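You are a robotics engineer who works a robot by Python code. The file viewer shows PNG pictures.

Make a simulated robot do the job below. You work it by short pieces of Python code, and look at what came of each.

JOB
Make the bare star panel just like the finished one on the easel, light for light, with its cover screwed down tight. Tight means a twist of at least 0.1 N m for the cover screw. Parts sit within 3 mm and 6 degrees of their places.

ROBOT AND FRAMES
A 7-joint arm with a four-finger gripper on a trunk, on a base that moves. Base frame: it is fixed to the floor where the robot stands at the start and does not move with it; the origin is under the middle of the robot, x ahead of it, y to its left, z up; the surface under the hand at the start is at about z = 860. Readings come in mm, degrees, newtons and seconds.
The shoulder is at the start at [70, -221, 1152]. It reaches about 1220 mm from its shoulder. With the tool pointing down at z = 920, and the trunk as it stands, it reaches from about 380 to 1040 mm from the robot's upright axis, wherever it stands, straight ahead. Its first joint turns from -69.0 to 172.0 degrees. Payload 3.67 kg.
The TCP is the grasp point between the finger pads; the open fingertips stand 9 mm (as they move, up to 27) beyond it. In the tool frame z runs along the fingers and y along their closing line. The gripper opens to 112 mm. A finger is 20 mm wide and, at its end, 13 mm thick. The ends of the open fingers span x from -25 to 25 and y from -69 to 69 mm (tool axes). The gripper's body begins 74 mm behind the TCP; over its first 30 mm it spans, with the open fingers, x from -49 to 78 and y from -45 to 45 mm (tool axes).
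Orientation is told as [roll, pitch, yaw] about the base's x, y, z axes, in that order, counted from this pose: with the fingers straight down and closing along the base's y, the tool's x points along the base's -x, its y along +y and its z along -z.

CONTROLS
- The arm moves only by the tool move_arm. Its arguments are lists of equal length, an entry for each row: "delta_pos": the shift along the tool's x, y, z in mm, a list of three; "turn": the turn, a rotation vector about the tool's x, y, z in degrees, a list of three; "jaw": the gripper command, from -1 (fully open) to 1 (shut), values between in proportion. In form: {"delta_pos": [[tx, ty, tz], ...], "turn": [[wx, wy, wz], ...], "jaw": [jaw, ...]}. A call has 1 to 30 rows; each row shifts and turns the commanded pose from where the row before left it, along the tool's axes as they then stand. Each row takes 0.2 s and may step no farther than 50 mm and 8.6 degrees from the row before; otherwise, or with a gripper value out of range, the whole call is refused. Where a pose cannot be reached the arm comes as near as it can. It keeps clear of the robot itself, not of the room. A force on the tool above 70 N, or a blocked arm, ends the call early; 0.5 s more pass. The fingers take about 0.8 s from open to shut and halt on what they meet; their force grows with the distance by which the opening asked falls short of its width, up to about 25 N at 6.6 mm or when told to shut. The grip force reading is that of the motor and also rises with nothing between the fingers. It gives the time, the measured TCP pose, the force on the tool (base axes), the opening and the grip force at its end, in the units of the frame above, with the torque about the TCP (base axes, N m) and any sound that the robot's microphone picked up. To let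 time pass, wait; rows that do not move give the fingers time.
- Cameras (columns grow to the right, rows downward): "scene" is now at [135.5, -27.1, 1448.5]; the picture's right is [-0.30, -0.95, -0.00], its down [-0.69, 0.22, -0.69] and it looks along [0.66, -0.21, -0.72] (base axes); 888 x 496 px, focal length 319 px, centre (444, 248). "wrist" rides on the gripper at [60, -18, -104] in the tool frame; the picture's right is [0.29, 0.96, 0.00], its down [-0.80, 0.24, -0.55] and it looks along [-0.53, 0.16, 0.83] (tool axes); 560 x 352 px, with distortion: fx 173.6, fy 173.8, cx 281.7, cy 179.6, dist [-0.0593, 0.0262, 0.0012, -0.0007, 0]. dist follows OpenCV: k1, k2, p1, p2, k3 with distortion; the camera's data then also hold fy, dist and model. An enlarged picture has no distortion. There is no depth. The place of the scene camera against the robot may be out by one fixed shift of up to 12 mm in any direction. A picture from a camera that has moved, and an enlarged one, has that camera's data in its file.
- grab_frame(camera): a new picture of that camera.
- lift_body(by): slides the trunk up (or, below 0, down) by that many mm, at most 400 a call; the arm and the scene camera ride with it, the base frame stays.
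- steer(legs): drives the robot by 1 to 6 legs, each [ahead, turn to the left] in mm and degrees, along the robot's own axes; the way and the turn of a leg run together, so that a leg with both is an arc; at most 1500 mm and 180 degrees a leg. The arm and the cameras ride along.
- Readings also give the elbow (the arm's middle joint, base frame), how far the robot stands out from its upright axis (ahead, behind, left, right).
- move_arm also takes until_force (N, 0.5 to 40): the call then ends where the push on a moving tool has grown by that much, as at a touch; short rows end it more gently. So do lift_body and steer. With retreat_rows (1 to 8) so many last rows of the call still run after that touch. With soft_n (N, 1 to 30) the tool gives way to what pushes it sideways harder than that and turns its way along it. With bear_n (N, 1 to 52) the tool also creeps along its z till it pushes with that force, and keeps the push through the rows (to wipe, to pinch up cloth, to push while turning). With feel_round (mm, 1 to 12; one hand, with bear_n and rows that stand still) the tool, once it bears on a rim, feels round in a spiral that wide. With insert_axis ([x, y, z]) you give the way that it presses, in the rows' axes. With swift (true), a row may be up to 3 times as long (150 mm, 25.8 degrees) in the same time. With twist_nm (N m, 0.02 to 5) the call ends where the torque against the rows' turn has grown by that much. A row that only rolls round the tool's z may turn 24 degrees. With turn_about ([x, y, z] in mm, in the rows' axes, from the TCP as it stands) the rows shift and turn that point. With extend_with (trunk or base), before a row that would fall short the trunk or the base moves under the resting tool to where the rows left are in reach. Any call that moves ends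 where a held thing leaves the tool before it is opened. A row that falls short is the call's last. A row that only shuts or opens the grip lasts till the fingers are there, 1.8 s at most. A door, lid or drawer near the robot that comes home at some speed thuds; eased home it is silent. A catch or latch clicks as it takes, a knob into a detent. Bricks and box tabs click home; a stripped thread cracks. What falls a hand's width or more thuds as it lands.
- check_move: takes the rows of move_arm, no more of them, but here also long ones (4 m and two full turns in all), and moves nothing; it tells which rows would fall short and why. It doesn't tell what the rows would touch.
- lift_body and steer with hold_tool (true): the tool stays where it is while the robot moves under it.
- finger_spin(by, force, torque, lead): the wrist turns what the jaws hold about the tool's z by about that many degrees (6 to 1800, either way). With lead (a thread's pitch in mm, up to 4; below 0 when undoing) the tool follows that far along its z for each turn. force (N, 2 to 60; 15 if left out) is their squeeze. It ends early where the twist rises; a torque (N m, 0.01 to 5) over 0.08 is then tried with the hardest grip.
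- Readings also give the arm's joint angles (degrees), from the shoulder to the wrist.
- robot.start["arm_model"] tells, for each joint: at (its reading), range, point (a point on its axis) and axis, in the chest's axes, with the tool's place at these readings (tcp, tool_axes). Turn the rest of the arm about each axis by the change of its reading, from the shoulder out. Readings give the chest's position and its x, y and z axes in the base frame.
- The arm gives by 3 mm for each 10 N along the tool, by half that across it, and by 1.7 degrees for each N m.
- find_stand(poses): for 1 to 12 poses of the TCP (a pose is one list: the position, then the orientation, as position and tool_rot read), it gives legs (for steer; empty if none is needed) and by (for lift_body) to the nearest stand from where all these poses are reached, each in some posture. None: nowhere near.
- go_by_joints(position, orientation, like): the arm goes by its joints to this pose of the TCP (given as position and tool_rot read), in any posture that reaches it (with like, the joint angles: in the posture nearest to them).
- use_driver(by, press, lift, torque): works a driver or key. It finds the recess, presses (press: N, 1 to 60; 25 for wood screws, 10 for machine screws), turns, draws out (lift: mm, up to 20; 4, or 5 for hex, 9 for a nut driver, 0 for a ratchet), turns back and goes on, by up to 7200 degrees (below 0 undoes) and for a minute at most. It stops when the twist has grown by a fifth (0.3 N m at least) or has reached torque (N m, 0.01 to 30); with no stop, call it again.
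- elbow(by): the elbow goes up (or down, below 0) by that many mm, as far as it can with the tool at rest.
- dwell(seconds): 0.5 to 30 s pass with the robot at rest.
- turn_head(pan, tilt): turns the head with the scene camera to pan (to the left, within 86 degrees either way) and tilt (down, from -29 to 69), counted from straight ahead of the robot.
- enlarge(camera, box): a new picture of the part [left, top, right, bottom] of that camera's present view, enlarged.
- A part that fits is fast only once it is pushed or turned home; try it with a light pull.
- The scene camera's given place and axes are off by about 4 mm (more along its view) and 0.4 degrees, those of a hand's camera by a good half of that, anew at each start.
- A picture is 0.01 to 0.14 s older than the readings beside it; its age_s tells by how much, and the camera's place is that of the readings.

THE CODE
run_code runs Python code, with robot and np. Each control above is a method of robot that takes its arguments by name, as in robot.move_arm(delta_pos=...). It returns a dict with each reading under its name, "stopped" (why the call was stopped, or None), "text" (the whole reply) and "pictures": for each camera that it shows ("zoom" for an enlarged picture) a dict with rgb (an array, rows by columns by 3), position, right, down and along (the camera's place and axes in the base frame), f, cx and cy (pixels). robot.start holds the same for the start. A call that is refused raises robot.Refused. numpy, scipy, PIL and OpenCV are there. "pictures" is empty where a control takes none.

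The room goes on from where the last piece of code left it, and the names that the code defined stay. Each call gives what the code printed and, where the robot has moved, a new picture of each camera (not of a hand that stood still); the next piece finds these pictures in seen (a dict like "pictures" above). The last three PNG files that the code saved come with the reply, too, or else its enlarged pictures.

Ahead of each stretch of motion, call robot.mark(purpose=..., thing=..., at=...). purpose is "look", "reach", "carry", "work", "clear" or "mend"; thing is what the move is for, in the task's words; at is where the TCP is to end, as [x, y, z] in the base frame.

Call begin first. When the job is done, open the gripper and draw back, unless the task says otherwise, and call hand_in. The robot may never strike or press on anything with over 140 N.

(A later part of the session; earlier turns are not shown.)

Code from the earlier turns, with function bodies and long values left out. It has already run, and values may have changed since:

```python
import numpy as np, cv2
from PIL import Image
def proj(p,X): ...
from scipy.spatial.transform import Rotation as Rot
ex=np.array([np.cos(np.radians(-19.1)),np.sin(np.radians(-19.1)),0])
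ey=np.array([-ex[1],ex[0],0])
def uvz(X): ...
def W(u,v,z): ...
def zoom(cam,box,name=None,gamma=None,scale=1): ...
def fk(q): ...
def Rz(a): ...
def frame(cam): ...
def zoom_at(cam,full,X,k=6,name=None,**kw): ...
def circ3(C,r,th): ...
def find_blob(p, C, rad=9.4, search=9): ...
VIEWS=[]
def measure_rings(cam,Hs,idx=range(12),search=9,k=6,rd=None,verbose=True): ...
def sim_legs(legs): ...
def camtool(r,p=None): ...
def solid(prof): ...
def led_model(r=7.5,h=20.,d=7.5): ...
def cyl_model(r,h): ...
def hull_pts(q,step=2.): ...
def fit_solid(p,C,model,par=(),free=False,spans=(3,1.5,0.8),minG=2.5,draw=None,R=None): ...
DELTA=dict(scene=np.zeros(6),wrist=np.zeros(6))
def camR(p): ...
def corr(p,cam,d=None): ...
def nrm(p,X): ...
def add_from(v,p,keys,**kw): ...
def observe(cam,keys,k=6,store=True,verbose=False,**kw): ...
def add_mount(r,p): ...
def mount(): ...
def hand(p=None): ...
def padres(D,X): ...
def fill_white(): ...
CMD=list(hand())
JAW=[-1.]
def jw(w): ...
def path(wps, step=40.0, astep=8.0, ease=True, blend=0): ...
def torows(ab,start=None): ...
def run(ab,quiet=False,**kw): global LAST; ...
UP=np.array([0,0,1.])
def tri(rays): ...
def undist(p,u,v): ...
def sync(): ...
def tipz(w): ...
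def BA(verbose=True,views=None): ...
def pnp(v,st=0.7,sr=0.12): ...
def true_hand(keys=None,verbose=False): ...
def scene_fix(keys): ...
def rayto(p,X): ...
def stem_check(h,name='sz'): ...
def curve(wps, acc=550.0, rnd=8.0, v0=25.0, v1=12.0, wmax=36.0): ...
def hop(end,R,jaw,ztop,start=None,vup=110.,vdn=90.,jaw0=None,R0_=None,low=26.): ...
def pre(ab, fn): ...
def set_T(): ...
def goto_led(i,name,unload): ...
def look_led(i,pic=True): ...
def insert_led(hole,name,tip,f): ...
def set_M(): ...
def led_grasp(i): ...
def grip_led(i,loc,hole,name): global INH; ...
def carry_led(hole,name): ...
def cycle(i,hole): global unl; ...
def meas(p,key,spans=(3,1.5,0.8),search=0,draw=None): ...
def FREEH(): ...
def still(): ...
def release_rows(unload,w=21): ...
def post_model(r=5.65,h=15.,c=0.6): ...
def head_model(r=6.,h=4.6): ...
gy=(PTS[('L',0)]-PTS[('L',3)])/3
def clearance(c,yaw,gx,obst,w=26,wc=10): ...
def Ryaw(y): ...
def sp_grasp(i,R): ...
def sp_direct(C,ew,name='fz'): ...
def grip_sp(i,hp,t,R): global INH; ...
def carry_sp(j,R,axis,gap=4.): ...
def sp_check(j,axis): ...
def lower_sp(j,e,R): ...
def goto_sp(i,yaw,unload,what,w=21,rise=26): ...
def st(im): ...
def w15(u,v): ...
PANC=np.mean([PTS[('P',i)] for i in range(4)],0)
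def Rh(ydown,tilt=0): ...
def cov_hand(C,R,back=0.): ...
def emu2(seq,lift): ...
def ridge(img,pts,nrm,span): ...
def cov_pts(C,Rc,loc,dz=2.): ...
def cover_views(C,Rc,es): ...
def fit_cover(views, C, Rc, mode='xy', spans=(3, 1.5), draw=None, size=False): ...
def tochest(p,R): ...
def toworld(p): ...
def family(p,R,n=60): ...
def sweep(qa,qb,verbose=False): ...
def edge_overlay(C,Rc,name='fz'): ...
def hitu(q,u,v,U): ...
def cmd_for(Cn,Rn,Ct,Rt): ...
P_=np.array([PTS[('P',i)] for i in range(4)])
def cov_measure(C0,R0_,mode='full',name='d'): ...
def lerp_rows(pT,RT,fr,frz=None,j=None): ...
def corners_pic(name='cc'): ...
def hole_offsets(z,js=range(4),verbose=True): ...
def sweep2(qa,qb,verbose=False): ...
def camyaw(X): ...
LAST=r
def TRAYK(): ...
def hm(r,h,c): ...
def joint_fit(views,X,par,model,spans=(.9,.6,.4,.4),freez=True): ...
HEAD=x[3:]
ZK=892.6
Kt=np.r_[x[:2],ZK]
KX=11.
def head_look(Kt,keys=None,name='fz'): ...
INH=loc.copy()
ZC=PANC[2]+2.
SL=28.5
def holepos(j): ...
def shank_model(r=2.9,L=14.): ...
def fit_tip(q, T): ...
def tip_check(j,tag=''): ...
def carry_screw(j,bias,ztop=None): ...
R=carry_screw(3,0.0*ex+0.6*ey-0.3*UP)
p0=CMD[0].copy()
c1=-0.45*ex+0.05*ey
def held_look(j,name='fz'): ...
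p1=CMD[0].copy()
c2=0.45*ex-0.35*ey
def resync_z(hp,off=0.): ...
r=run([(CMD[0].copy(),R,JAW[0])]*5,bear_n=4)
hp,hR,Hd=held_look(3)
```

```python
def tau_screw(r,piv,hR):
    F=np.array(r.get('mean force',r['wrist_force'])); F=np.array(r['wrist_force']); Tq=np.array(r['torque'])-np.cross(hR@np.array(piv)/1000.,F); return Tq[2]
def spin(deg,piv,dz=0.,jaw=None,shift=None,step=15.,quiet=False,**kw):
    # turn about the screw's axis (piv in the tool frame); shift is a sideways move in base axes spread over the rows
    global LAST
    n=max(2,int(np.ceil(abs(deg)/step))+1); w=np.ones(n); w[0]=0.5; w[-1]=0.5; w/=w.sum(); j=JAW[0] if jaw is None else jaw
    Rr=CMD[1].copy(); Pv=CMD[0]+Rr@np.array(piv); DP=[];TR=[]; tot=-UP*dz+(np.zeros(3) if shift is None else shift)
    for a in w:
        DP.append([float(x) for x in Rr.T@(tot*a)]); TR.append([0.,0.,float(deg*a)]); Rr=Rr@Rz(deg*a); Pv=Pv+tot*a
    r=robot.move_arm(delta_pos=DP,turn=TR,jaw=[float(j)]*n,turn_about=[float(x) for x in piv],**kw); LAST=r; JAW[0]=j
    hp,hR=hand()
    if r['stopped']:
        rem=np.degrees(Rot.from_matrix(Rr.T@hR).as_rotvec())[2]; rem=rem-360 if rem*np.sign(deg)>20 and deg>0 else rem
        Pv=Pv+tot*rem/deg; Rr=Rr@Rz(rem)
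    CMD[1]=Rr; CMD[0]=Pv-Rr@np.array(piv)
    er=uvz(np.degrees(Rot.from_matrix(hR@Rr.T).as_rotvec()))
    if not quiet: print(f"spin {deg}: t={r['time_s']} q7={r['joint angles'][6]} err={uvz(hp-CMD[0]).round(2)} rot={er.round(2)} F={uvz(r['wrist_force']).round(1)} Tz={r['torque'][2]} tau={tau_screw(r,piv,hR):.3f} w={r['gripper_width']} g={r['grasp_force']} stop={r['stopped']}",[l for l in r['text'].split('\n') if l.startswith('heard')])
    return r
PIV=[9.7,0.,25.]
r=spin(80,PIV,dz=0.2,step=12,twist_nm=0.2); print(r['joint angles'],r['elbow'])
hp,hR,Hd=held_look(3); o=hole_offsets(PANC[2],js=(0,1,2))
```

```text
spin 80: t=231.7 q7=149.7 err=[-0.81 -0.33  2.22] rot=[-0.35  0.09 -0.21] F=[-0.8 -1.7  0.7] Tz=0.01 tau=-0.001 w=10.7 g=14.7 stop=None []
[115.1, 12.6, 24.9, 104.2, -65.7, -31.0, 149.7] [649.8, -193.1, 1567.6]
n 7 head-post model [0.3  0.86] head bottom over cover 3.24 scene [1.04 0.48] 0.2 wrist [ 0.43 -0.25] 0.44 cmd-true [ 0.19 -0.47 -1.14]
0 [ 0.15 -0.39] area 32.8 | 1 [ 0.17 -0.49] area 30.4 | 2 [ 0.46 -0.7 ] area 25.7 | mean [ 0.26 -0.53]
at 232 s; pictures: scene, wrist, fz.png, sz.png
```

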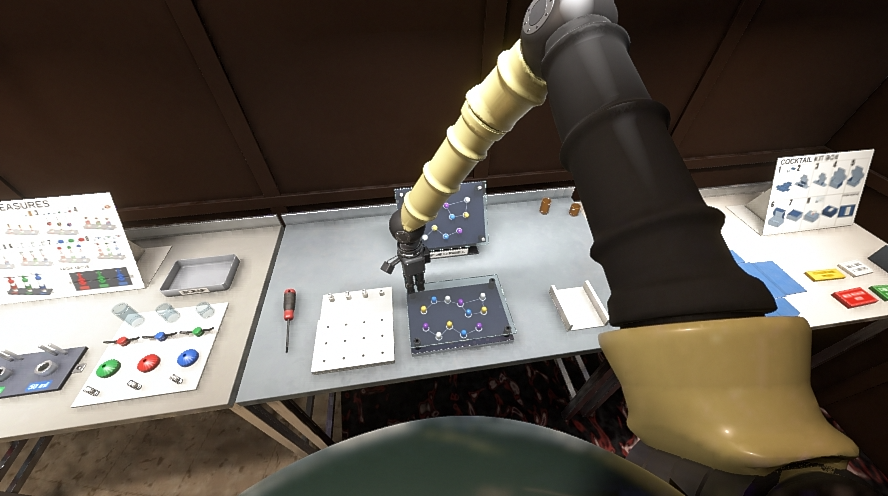

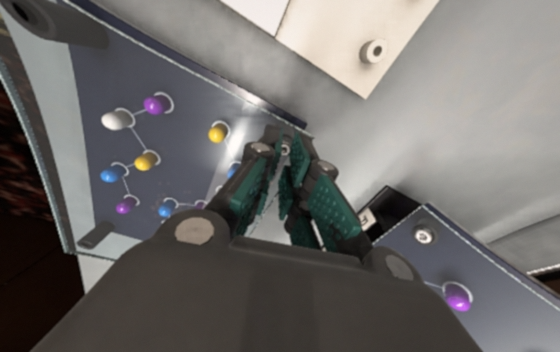

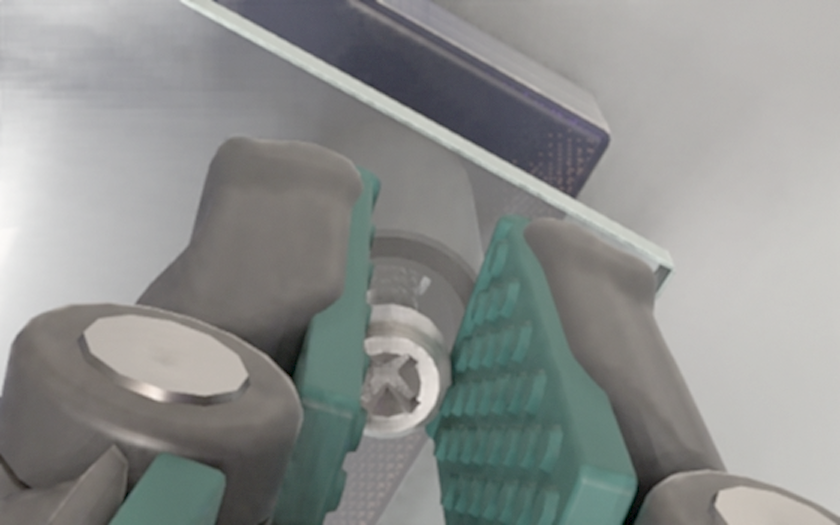

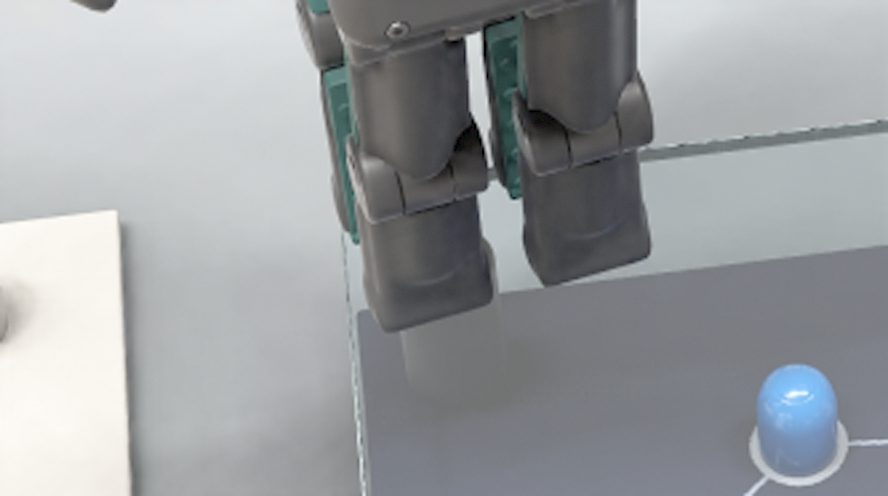

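```python
def unwind(deg,piv,dz=0.,shift=None,w=17.5):
    r=run([(CMD[0].copy(),CMD[1],jw(w))],quiet=True)
    return spin(-deg,piv,dz=dz,shift=shift,step=22,until_force=None) if False else spin(-deg,piv,dz=dz,shift=shift,step=22)
def free_look(j,zguess):
    hp,hR,ew=true_hand(FREEH()+TRAYK()); X=np.r_[P_[j][:2],ZC+4+zguess]
    fz=zoom('wrist',[250,110,325,175],'fz',gamma=0.6,scale=1.5); qw=corr(fz,'wrist',DELTA['wrist']+ew)
    es=scene_fix(FREEH()); sz=zoom_at('scene',corr(frame('scene'),'scene'),X,18,'sz',gamma=0.6); qs=corr(sz,'scene',DELTA['scene']+es)
    a=fit_solid(qs,X,hm,HEAD,spans=(1.5,.8,.5)); b=fit_solid(qw,X,hm,HEAD,spans=(2,1,.6,.4))
    Xs,rs=tri([rayto(qs,a['C']),(X,UP)]); Xt,rt=tri([rayto(qs,a['C']),rayto(qw,b['C'])]); loc=hR.T@(b['C']-hp)
    print('n',len(VIEWS[-1]['obs']),'scene: gap if on axis',round(Xs[2]-4-ZC,2),rs,round(a['inl'],2),'| stereo',uvz(Xt-X+UP*zguess).round(2),rt,'| in hand',loc.round(2),round(b['inl'],2),'| tips over cover',round(hp[2]-29.3-ZC,2),'cmd-true',uvz(CMD[0]-hp).round(2))
    return hp,hR,loc,Xs[2]-4-ZC
PIV=[9.0,0.,25.]
r=unwind(260,PIV,dz=-0.6); print(r['joint angles'],r['elbow'])
hp,hR,loc,gap=free_look(3,3.3); o=hole_offsets(PANC[2],js=(0,1,2))
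```

```text
Traceback (most recent call last):
  File "code86", line 14, in <module>
    r=unwind(260,PIV,dz=-0.6); print(r['joint angles'],r['elbow'])
  File "code86", line 4, in unwind
    return spin(-deg,piv,dz=dz,shift=shift,step=22,until_force=None) if False else spin(-deg,piv,dz=dz,shift=shift,step=22)
                                                                                   ~~~~^^^^^^^^^^^^^^^^^^^^^^^^^^^^^^^^^^^^
  File "code85", line 11, in spin
    r=robot.move_arm(delta_pos=DP,turn=TR,jaw=[float(j)]*n,turn_about=[float(x) for x in piv],**kw); LAST=r; JAW[0]=j
Refused: row 2 steps farther than a row can; nothing moved
at 232 s; pictures: scene, wrist
```

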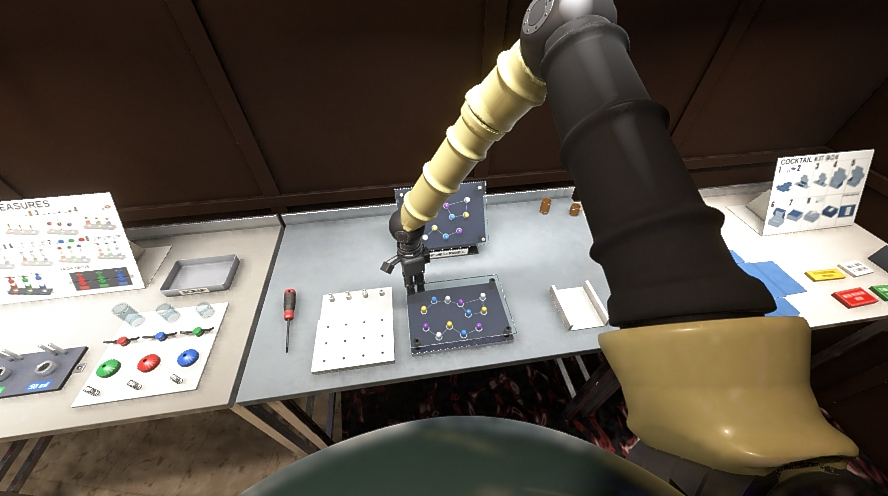

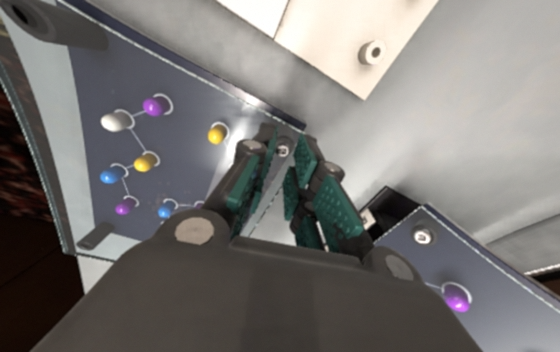

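```python
hp,hR,loc,gap=free_look(3,3.3)
STEPS=[20,17.5,15,13,11.5]
def spin_try(deg,piv,**kw):
    while True:
        try: return spin(deg,piv,step=STEPS[0],**kw)
        except robot.Refused as e:
            print('refused at',STEPS[0],e); 
            if len(STEPS)==1: raise
            STEPS.pop(0)
r=spin_try(-260,PIV,dz=-0.8); print(r['joint angles'],r['elbow'])
hp,hR,loc,gap=free_look(3,3.3); o=hole_offsets(PANC[2],js=(0,1,2))
```

```text
n 7 scene: gap if on axis 1.38 [0.33, 0.33] 0.19 | stereo [ 0.7  -0.85  0.79] [0.28, 0.28] | in hand [ 8.06 -0.37 22.96] 0.63 | tips over cover 0.99 cmd-true [-0.03 -1.69 -0.55]
refused at 20 row 2 steps farther than a row can; nothing moved
refused at 17.5 row 2 steps farther than a row can; nothing moved
refused at 15 row 2 steps farther than a row can; nothing moved
refused at 13 row 2 steps farther than a row can; nothing moved
spin -260: t=237.4 q7=-101.0 err=[-1.46  2.2  -1.12] rot=[-0.01  0.05  0.17] F=[-0.7 -0.2  0.7] Tz=0.03 tau=0.032 w=17.8 g=0.6 stop=None []
[104.8, 26.3, 43.5, 105.4, -85.8, -48.5, -101.0] [622.8, -301.0, 1476.5]
n 16 scene: gap if on axis 3.83 [0.06, 0.06] 0.75 | stereo [-0.01 -0.05  3.82] [0.07, 0.07] | in hand [ 8.36  0.15 22.86] 0.86 | tips over cover 0.86 cmd-true [ 0.05 -0.75  0.38]
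0 [ 0.17 -0.41] area 32.6 | 1 [ 1.13 -0.51] area 30.5 | 2 [1.28 0.02] area 25.7 | mean [ 0.86 -0.3 ]
at 237 s; pictures: scene, wrist, fz.png, sz.png
```

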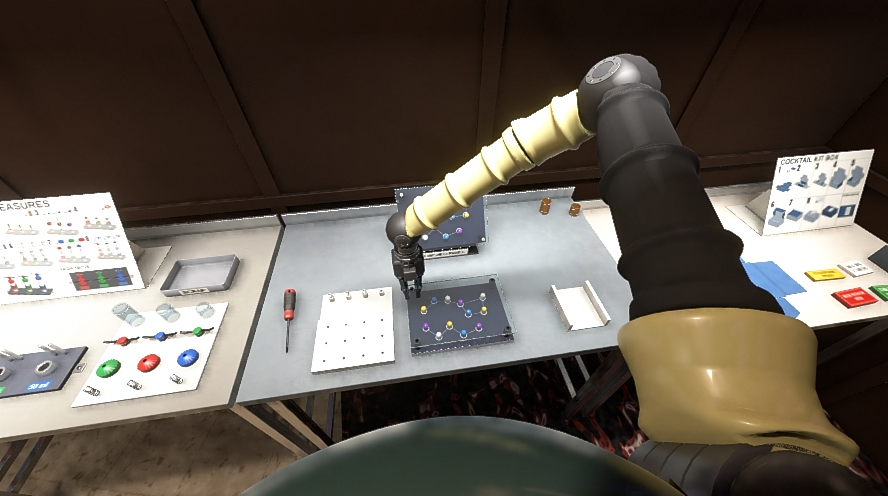

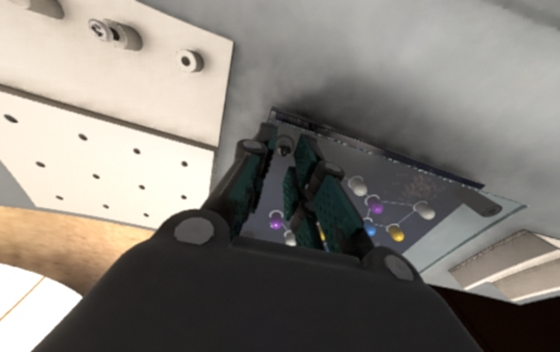

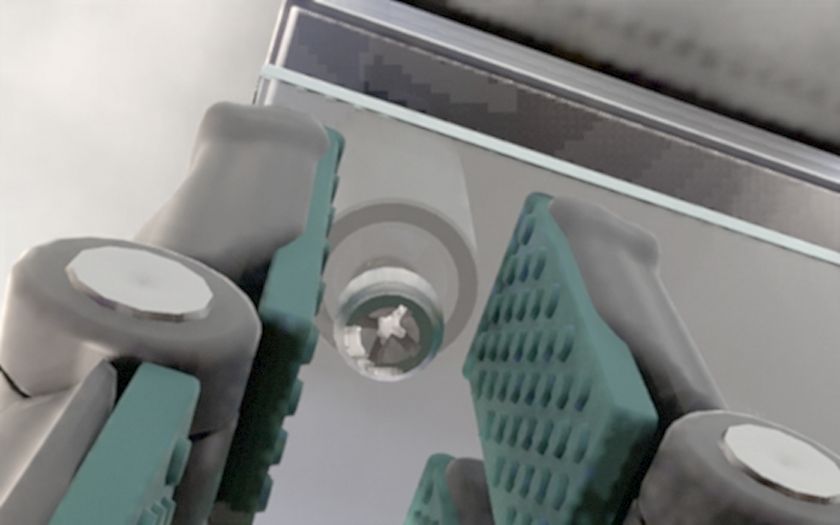

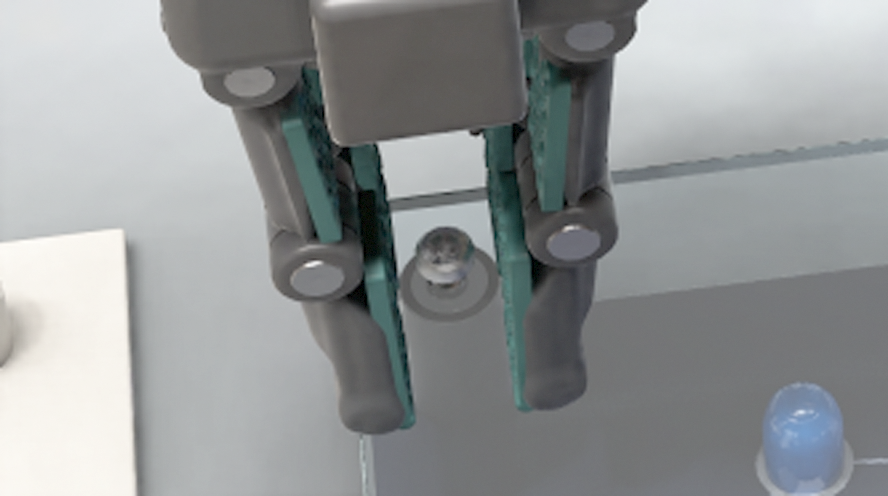

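```python
def regrip(loc,dz,xw=11.,wj=0.):
    # centre the near pair on the head, then shut
    R=CMD[1]; e=np.array([loc[0]-xw,loc[1]-0.1,0.]); n=np.linalg.norm(e); c=R@e*max(0,n-0.45)/max(n,1e-6) if n>0.8 else np.zeros(3); p=CMD[0]+c+UP*dz
    rows=([(CMD[0]+(p-CMD[0])*0.6,R,jw(16.5)),(p,R,jw(15))] if np.linalg.norm(p-CMD[0])>0.1 else [])
    if rows: run(rows,quiet=True)
    r=run([(p,R,jw(wj))],quiet=True)
    print('  grip w',r['gripper_width'],'g',r['grasp_force'],'F',uvz(r['wrist_force']).round(1)); assert r['gripper_width']>8
def inhand(j,gap):
    hp,hR,ew=true_hand(FREEH()+TRAYK()); X=np.r_[P_[j][:2],ZC+4+gap]
    fz=zoom('wrist',[250,110,325,175],'fz',gamma=0.6,scale=1.5); qw=corr(fz,'wrist',DELTA['wrist']+ew)
    b=fit_solid(qw,X,hm,HEAD,spans=(2,1,.6,.4)); loc=hR.T@(b['C']-hp); m=hR.T@(X-hp)
    print('  n',len(VIEWS[-1]['obs']),'in hand',loc.round(2),round(b['inl'],2),'map',m.round(2),'tips over cover',round(hp[2]-29.0-ZC,2)); return hp,hR,loc,m
regrip(loc,1.9)
hp,hR,loc,m=inhand(3,3.82)
PIV=[float(loc[0]),0.,25.]
r=spin(250,PIV,dz=0.7,step=11.5,twist_nm=0.2); print(r['joint angles'],r['elbow'])
hp,hR,loc,m=inhand(3,3.1); o=hole_offsets(PANC[2],js=(0,1,2))
```

```text
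grip w 11.0 g 24.5 F [-0.7  1.   0.1]
  n 15 in hand [10.46 -1.26 23.68] 0.47 map [10.69  0.1  23.68] tips over cover 2.52
Traceback (most recent call last):
  File "code88", line 17, in <module>
    r=spin(250,PIV,dz=0.7,step=11.5,twist_nm=0.2); print(r['joint angles'],r['elbow'])
  File "code85", line 11, in spin
    r=robot.move_arm(delta_pos=DP,turn=TR,jaw=[float(j)]*n,turn_about=[float(x) for x in piv],**kw); LAST=r; JAW[0]=j
Refused: row 2 steps farther than a row can; nothing moved
at 239 s; pictures: scene, wrist, fz.png
```

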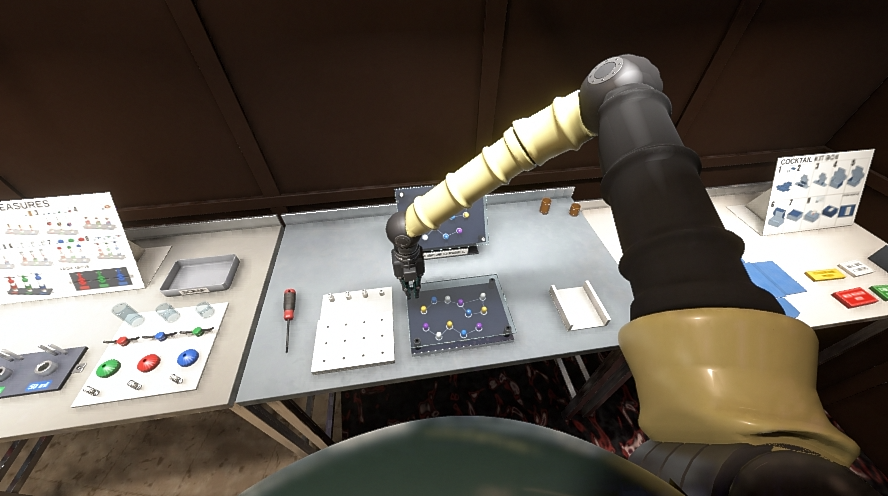

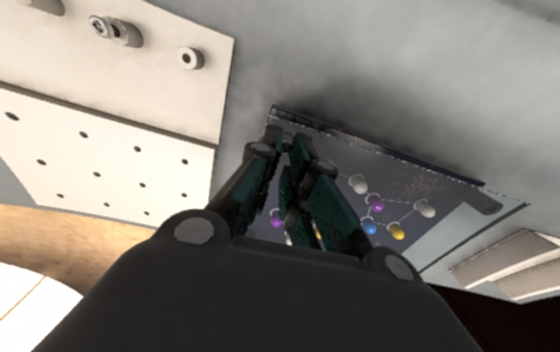

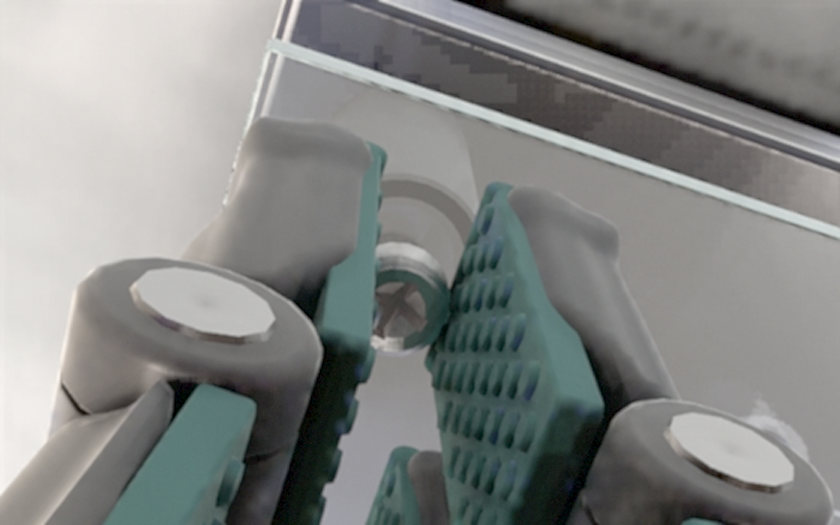

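```python
def stp(piv): return max(8.5,min(20.,np.degrees(1.94/np.hypot(piv[0],piv[1]))))
PIV=[10.6,0.,25.]
r=spin(250,PIV,dz=0.7,step=stp(PIV),twist_nm=0.2); print(r['joint angles'],r['elbow'])
hp,hR,loc,m=inhand(3,3.1); o=hole_offsets(PANC[2],js=(0,1,2))
```

```text
spin 250: t=244.1 q7=142.1 err=[-1.81  0.39 -0.78] rot=[-0.05 -0.22 -0.28] F=[ 3.1 -0.5  1.1] Tz=-0.04 tau=-0.011 w=10.4 g=25.0 stop=None []
[113.9, 15.0, 27.2, 104.2, -69.8, -33.0, 142.1] [646.3, -214.2, 1556.2]
  n 11 in hand [10.31 -0.94 23.85] 0.58 map [10.57 -0.21 23.85] tips over cover 1.98
0 [ 0.16 -0.31] area 32.9 | 1 [ 1.11 -0.4 ] area 30.8 | 2 [1.33 0.02] area 26.0 | mean [ 0.87 -0.23]
at 244 s; pictures: scene, wrist, fz.png
```

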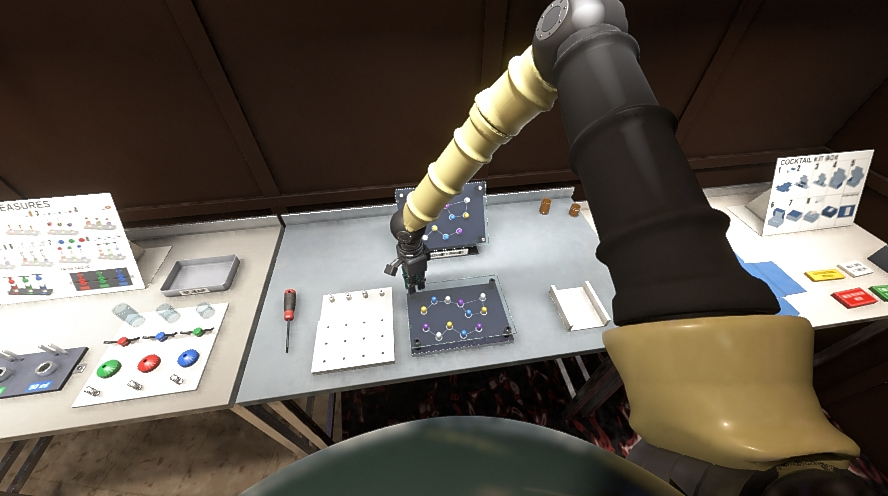

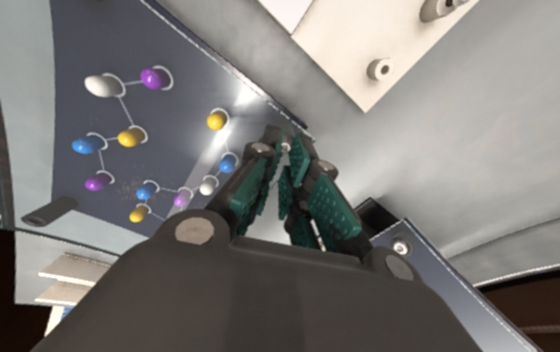

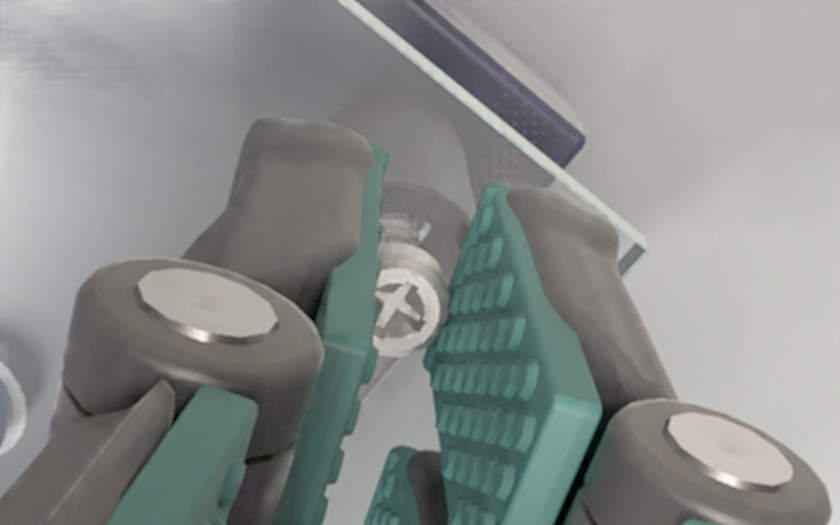

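```python
KP={i:np.r_[(Kt+gy*(3-i))[:2],ZK] for i in range(4)}
def screw_gap(j,g0=3.):
    es=scene_fix(FREEH()); X=np.r_[P_[j][:2],ZC+4+g0]; p=zoom_at('scene',corr(frame('scene'),'scene'),X,14); qs=corr(p,'scene',DELTA['scene']+es)
    a=fit_solid(qs,X,hm,HEAD,spans=(1.8,1,.6,.5)); Xs,rs=tri([rayto(qs,a['C']),(X,UP)]); print('screw',j,'gap',round(Xs[2]-4-ZC,2),rs,round(a['inl'],2)); return Xs[2]-4-ZC
def goto_screw(i,bias):
    K=KP[i]; R=Ryaw(camyaw(K)); t=K-R@np.array([KX,0,23.6])
    robot.mark(purpose='clear',thing='cover screw',at=[float(x) for x in CMD[0]+UP*14])
    run([(CMD[0]+UP*0.5,CMD[1],jw(18.5))],quiet=True)
    robot.mark(purpose='reach',thing='cover screw',at=[float(x) for x in t])
    s=CMD[0].copy(); e=t+bias; u=(e-s)*[1,1,0]; u/=np.linalg.norm(u); zt=s[2]+22
    ab=curve([(s+UP*14,CMD[1],JAW[0],70),(np.r_[(s+u*10)[:2],zt],CMD[1],JAW[0],120),(np.r_[(e-u*10)[:2],zt],R,JAW[0],230),(e+UP*22,R,JAW[0],140),(e,R,JAW[0],65)],rnd=6,wmax=40)
    c=robot.check_move(**torows(ab))['text']; assert 'every row' in c,c
    r=run(ab); assert r['stopped'] is None
    hp,hR,loc=head_look(K); return R,loc
def take_screw(i,loc,j):
    global INH
    R=CMD[1]; assert 7.5<loc[0]<16 and abs(loc[1])<3 and 21.5<loc[2]<25.5
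    c=R@np.array([0,(loc[1]-0.1)*0.6,0]) if abs(loc[1]-0.1)>0.7 else np.zeros(3); p0=CMD[0]+c
    r=run(([(p0,R,jw(15))] if c.any() else [])+[(p0,R,1.)]); assert r['gripper_width']>8
    hp,hR,l2=head_look(KP[i]); INH=np.array([0.5*(l2[0]+loc[0]),0.1,l2[2]]); print('INH',INH)
    robot.mark(purpose='carry',thing='cover screw',at=[float(x) for x in np.r_[(P_[j]-Ryaw(camyaw(P_[j]))@np.array([INH[0],0,0]))[:2],944]])
def lift_carry(j,bias):
    s=CMD[0].copy(); R0_=CMD[1]; R=Ryaw(camyaw(P_[j])); t=holepos(j)+UP*4.5-R@(INH+[0,0,SL])+bias; zt=t[2]+17
    u=(t-s)*[1,1,0]; u/=np.linalg.norm(u)
    ab=pre([(s+UP*3,R0_,JAW[0])],lambda:curve([(s+UP*30,R0_,JAW[0],80),(np.r_[s[:2],zt-12],R0_,JAW[0],150),(np.r_[(s+u*14)[:2],zt],R0_,JAW[0],150),(np.r_[(t-u*8)[:2],zt],R,JAW[0],230),(t,R,JAW[0],45)],rnd=5,v0=35))
    c=robot.check_move(**torows(ab))['text']; assert 'every row' in c and len(ab)<=30,c
    r=run(ab); assert r['stopped'] is None and r['gripper_width']>8
    return R
R,loc=goto_screw(2,0.0*ex+0.3*ey-0.2*UP); screw_gap(3); OFFS=hole_offsets(PANC[2],js=(0,1,2))
sz=zoom_at('scene',corr(frame('scene'),'scene'),W(810,340,900),10,'sz',gamma=0.7)
```

```text
t=248.5 uvz=[833.71 416.79 915.41] err=[-1.16  0.42 -0.59] rot=[-0.22  0.16 -0.41] F=[ 0.7  0.1 -0.1] T=[-0.01 -0.01 -0.03] w=18.6 g=0.1 stop=None
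    ["joints allow a turn about the tool's z of: [170.0, -230.0]"]
pnp n 2 rms 0.013 shift [1.398 0.399 0.525]
direct [11.81 -0.24 23.36] 0.71 map [11.45 -1.07 23.36] cmd-true [-0.24 -0.82  0.07]
screw 3 gap 3.08 [0.06, 0.06] 0.66
0 [ 0.16 -0.3 ] area 32.9 | 1 [ 1.21 -0.5 ] area 30.4 | 2 [1.34 0.01] area 26.1 | mean [ 0.9  -0.27]
at 248 s; pictures: scene, wrist, fz.png, sz.png
```

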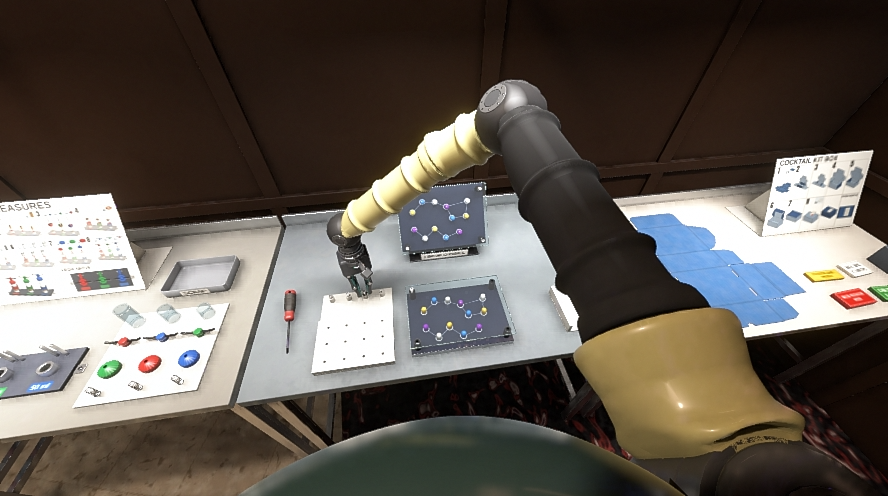

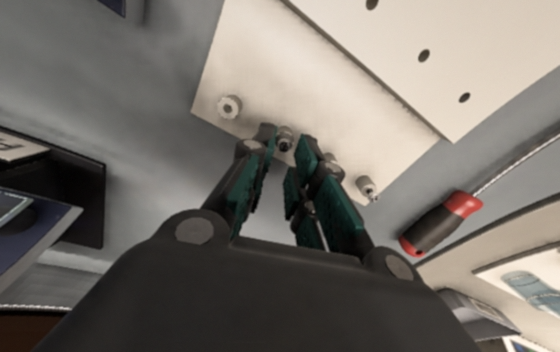

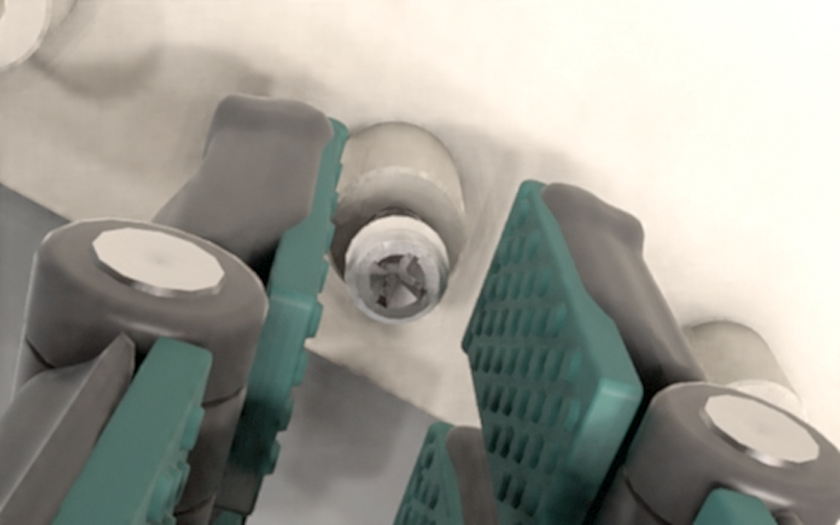

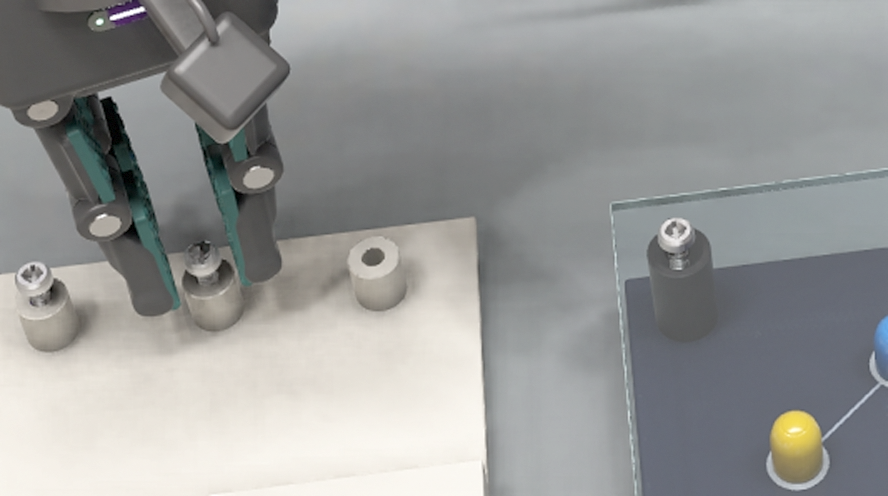

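```python
take_screw(2,loc,2); R=lift_carry(2,-0.3*ex+0.3*ey-0.3*UP); print(LAST['joint angles'])
hp,hR,T,a,b,qs,qw=tip_check(2)
```

```text
t=249.0 uvz=[833.58 418.28 915.87] err=[-1.29  1.91 -0.13] rot=[-0.11  0.16  0.01] F=[-0.7 -0.7  0.7] T=[-0.01  0.05 -0.01] w=10.7 g=25.0 stop=None
    ['mean force: [-0.12, 0.23, -0.06]', "joints allow a turn about the tool's z of: [170.0, -230.0]"]
pnp n 2 rms 0.029 shift [ 0.889 -1.21   0.36 ]
direct [11.4  -0.45 23.66] 0.36 map [10.81 -1.05 23.66] cmd-true [ 0.4  -0.7  -0.23]
INH [11.605  0.1   23.66 ]
t=253.0 uvz=[804.48  22.89 970.88] err=[0.24 0.9  1.51] rot=[-0.18 -0.07  0.07] F=[-0.3  0.6  0.5] T=[ 0.03  0.02 -0.02] w=10.7 g=25.0 stop=None
    ["joints allow a turn about the tool's z of: [210.0, -250.0]"]
[118.6, 43.7, 24.8, 108.9, -80.6, -42.8, 79.9]
pnp n 7 rms 0.04 shift [-0.299 -0.845 -1.081]
tip-hole model [-0.26  0.16  4.6 ] scene [-0.48 -0.55  4.6 ] 0.8 wrist [-0.19 -0.33  4.6 ] 0.51 cmd-true [ 0.06 -0.05 -0.43]
at 253 s; pictures: scene, wrist, sz.png, fz.png
```

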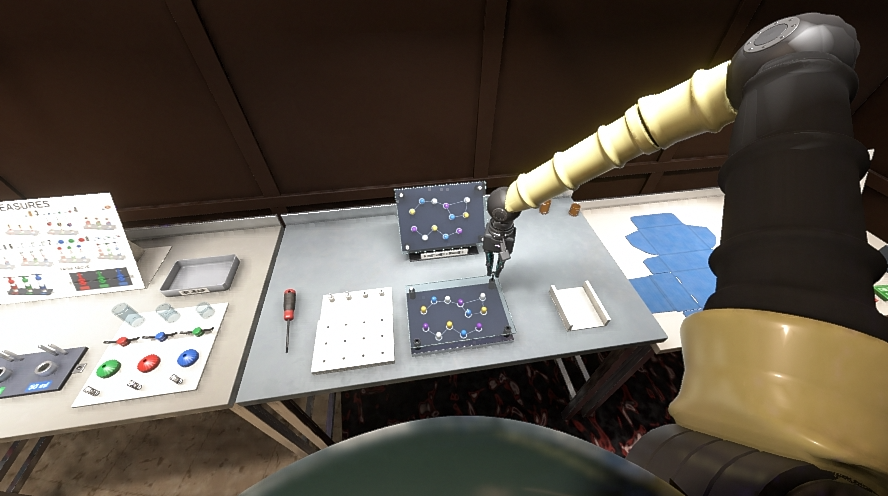

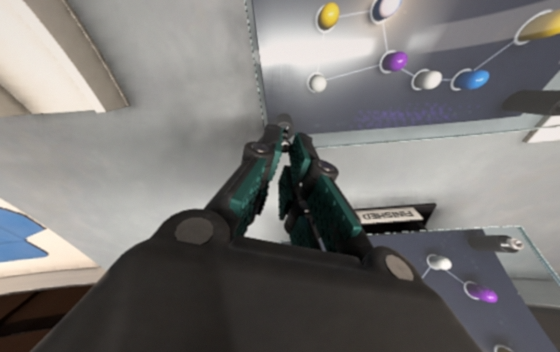

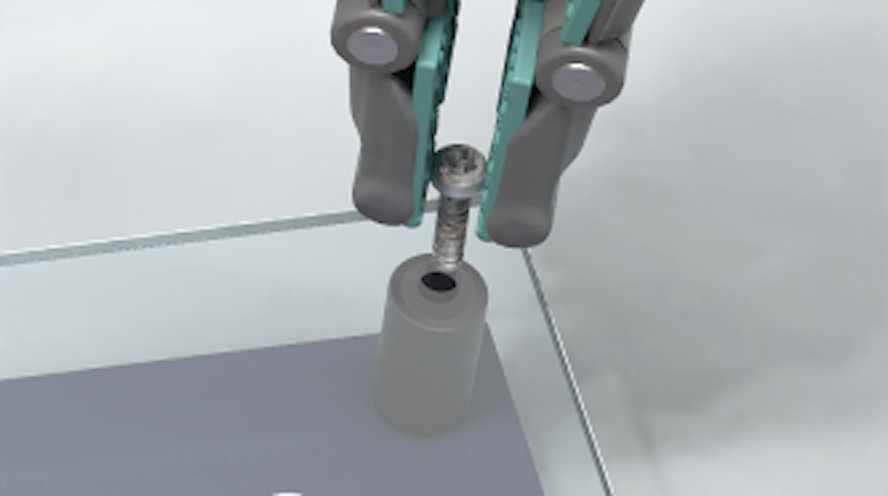

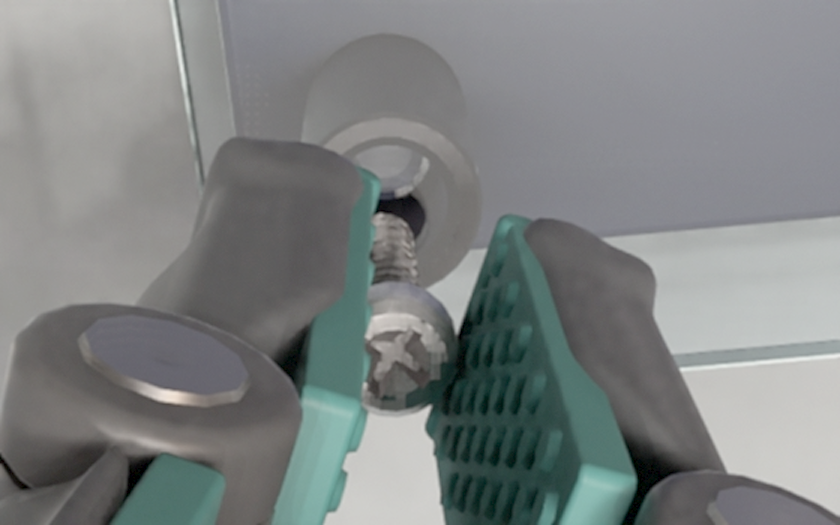

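```python
def through(c1,gap,c2):
    R=CMD[1]; p0=CMD[0].copy()
    r=run([(p0+c1*a-UP*z,R,JAW[0]) for a,z in((.7,gap*0.3),(1,gap*0.7),(1,gap+1.2),(1,gap+4),(1,gap+8),(1,gap+12))]+[(p0+c1+c2*a-UP*(gap+z),R,JAW[0]) for a,z in((.3,15),(.75,16.3),(1,17))],until_force=3.5)
    assert r['stopped'] is None
through(0.2*ey,4.6,-1.15*ex+0.15*ey)
hp,hR,Hd=held_look(2); o=hole_offsets(PANC[2],js=(0,1))
```

```text
t=255.3 uvz=[802.18  23.44 947.4 ] err=[-0.91  1.09 -0.36] rot=[-0.09  0.08  0.1 ] F=[0.7 0.8 0. ] T=[ 0.    0.   -0.01] w=10.7 g=25.0 stop=None
    ["joints allow a turn about the tool's z of: [210.0, -250.0]"]
n 5 head-post model [-1.28  1.28] head bottom over cover 6.68 scene [-0.6   0.73] 0.72 wrist [-1.27  0.99] 0.46 cmd-true [ 1.13 -0.67  0.43]
0 [ 0.12 -0.05] area 32.6 | 1 [ 0.29 -0.21] area 30.4 | mean [ 0.2  -0.13]
at 255 s; pictures: scene, wrist, fz.png, sz.png
```

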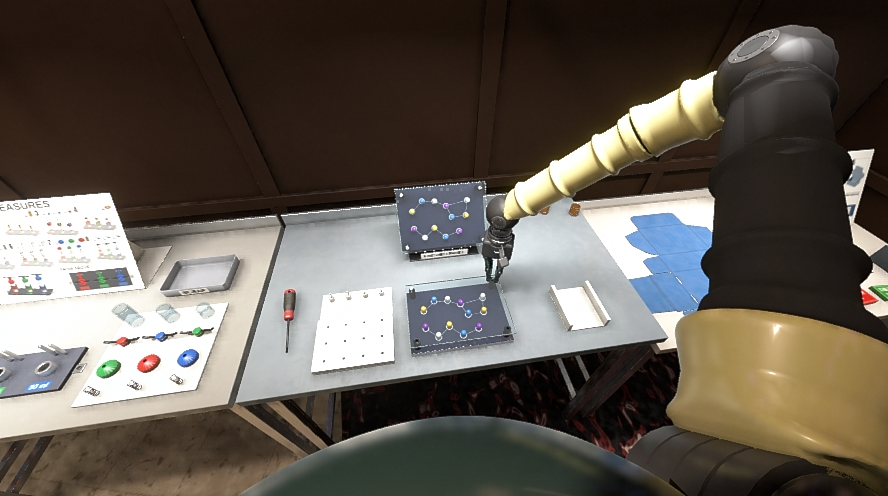

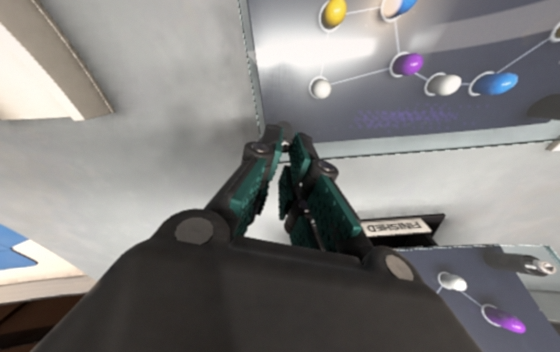

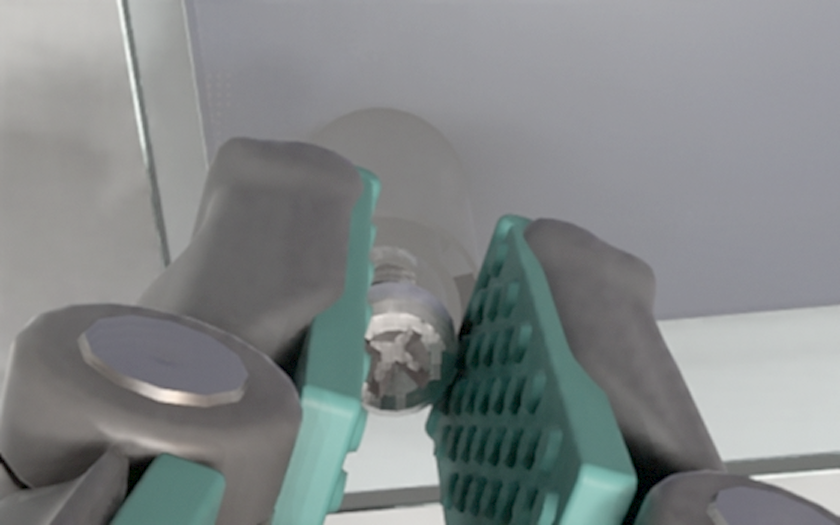

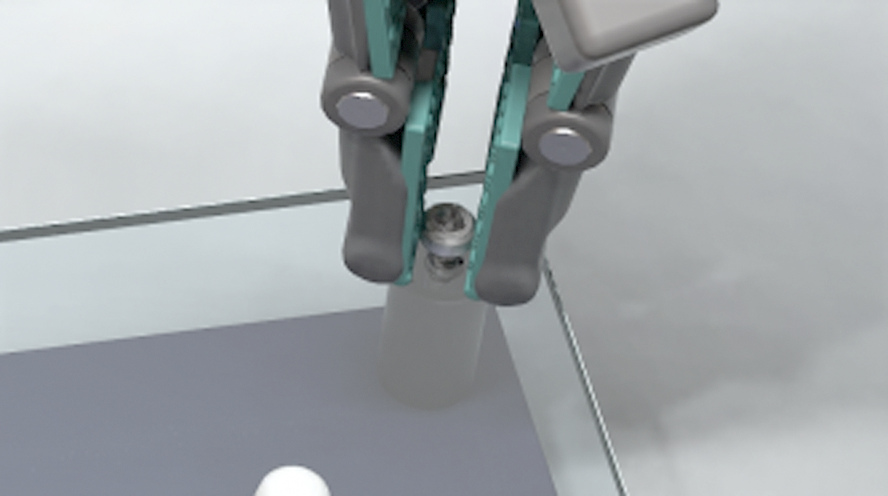

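```python
def start_screw(j,c2):
    R=CMD[1]; p1=CMD[0].copy()
    robot.mark(purpose='work',thing='cover screw',at=[float(x) for x in p1-UP*4])
    r=run([(p1+c2*a-UP*z,R,JAW[0]) for a,z in((.7,.6),(1,1.3))],quiet=True)
    r=run([(CMD[0].copy(),R,JAW[0])]*6,bear_n=4)
    hp,hR,Hd=held_look(j); resync_z(hp,-0.3*max(0,r['wrist_force'][2])); return Hd[2]-4-ZC,r
g,r=start_screw(2,0.45*ex-0.45*ey)
if 2.6<g<4.7 and r['wrist_force'][2]>2:
    PIV=[float(INH[0]),0.,25.]; r=spin(min(90,160-r['joint angles'][6]),PIV,dz=0.25,step=stp(PIV),twist_nm=0.2); print(r['joint angles'])
    hp,hR,loc,m=inhand(2,3.8)
```

```text
t=257.3 uvz=[801.96  22.52 943.24] err=[-1.58  0.63 -3.23] rot=[-0.17 -0.13  0.06] F=[ 0.4 -2.8  3.4] T=[-0.05  0.    0.04] w=10.5 g=24.4 stop=None
    ['mean force: [0.0, -2.08, 2.15]', "joints allow a turn about the tool's z of: [210.0, -250.0]"]
n 5 head-post model [-0.61  0.35] head bottom over cover 2.42 scene [0.09 0.73] 0.54 wrist [ 0.17 -0.  ] 0.41 cmd-true [ 1.01 -0.25  3.33]
at 257 s; pictures: scene, wrist, fz.png, sz.png
```

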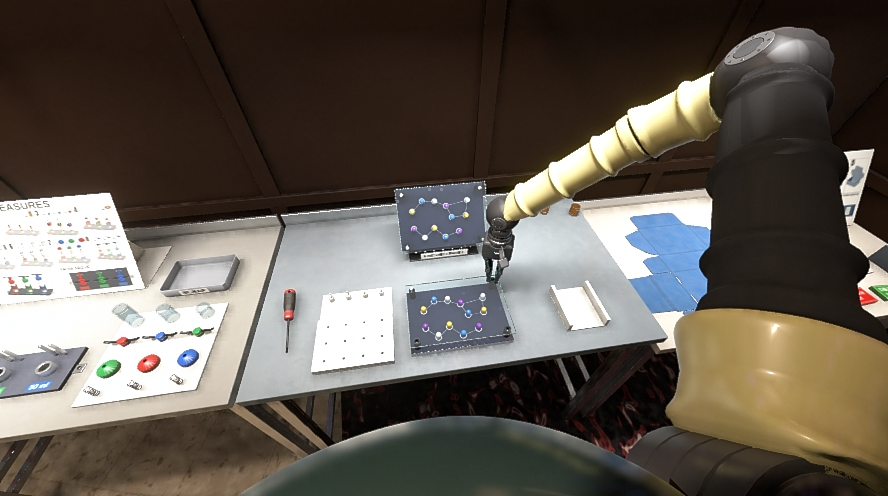

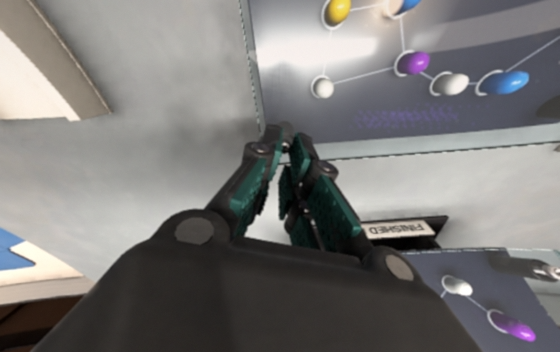

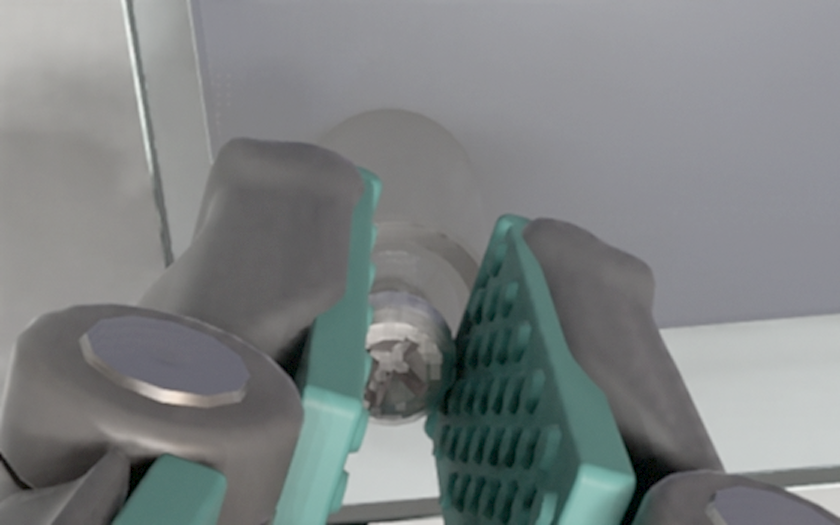

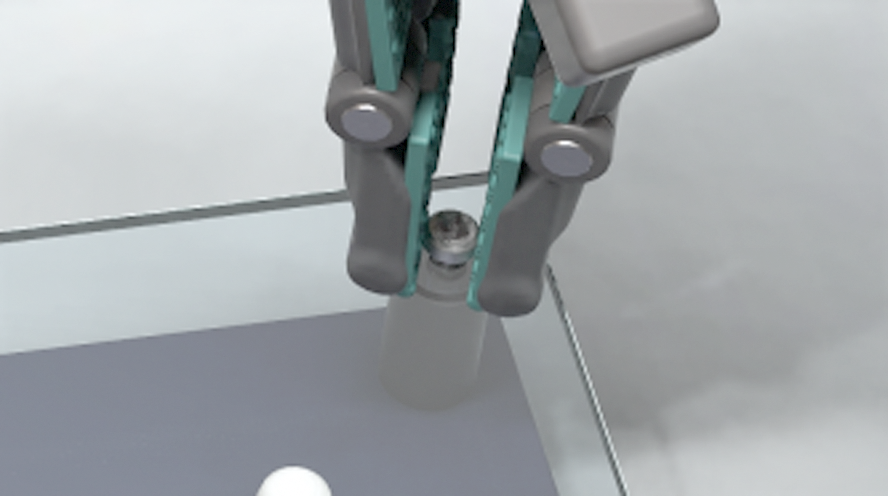

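```python
es=scene_fix(FREEH()); X=np.r_[P_[2][:2],ZC+4+2.4]; p=zoom_at('scene',corr(frame('scene'),'scene'),X,30); qs=corr(p,'scene',DELTA['scene']+es)
im=cv2.resize((255*(p['rgb']/255.)**0.6).astype(np.uint8),None,fx=2,fy=2,interpolation=cv2.INTER_CUBIC); ims=[]
for g_,col in((2.4,(255,0,0)),(4.0,(0,255,0))):
    i2=im.copy()
    for a in hull_pts(proj(qs,np.r_[P_[2][:2],ZC+4+g_]+hm(*HEAD)),3)[0]: cv2.circle(i2,(int(a[0]*2+1),int(a[1]*2+1)),1,col,-1)
    c=(proj(qs,X)*2).astype(int); ims.append(i2[c[1]-140:c[1]+200,c[0]-170:c[0]+170])
Image.fromarray(np.hstack(ims)).save('d.png')
```

```text
at 257 s; pictures: d.png
```

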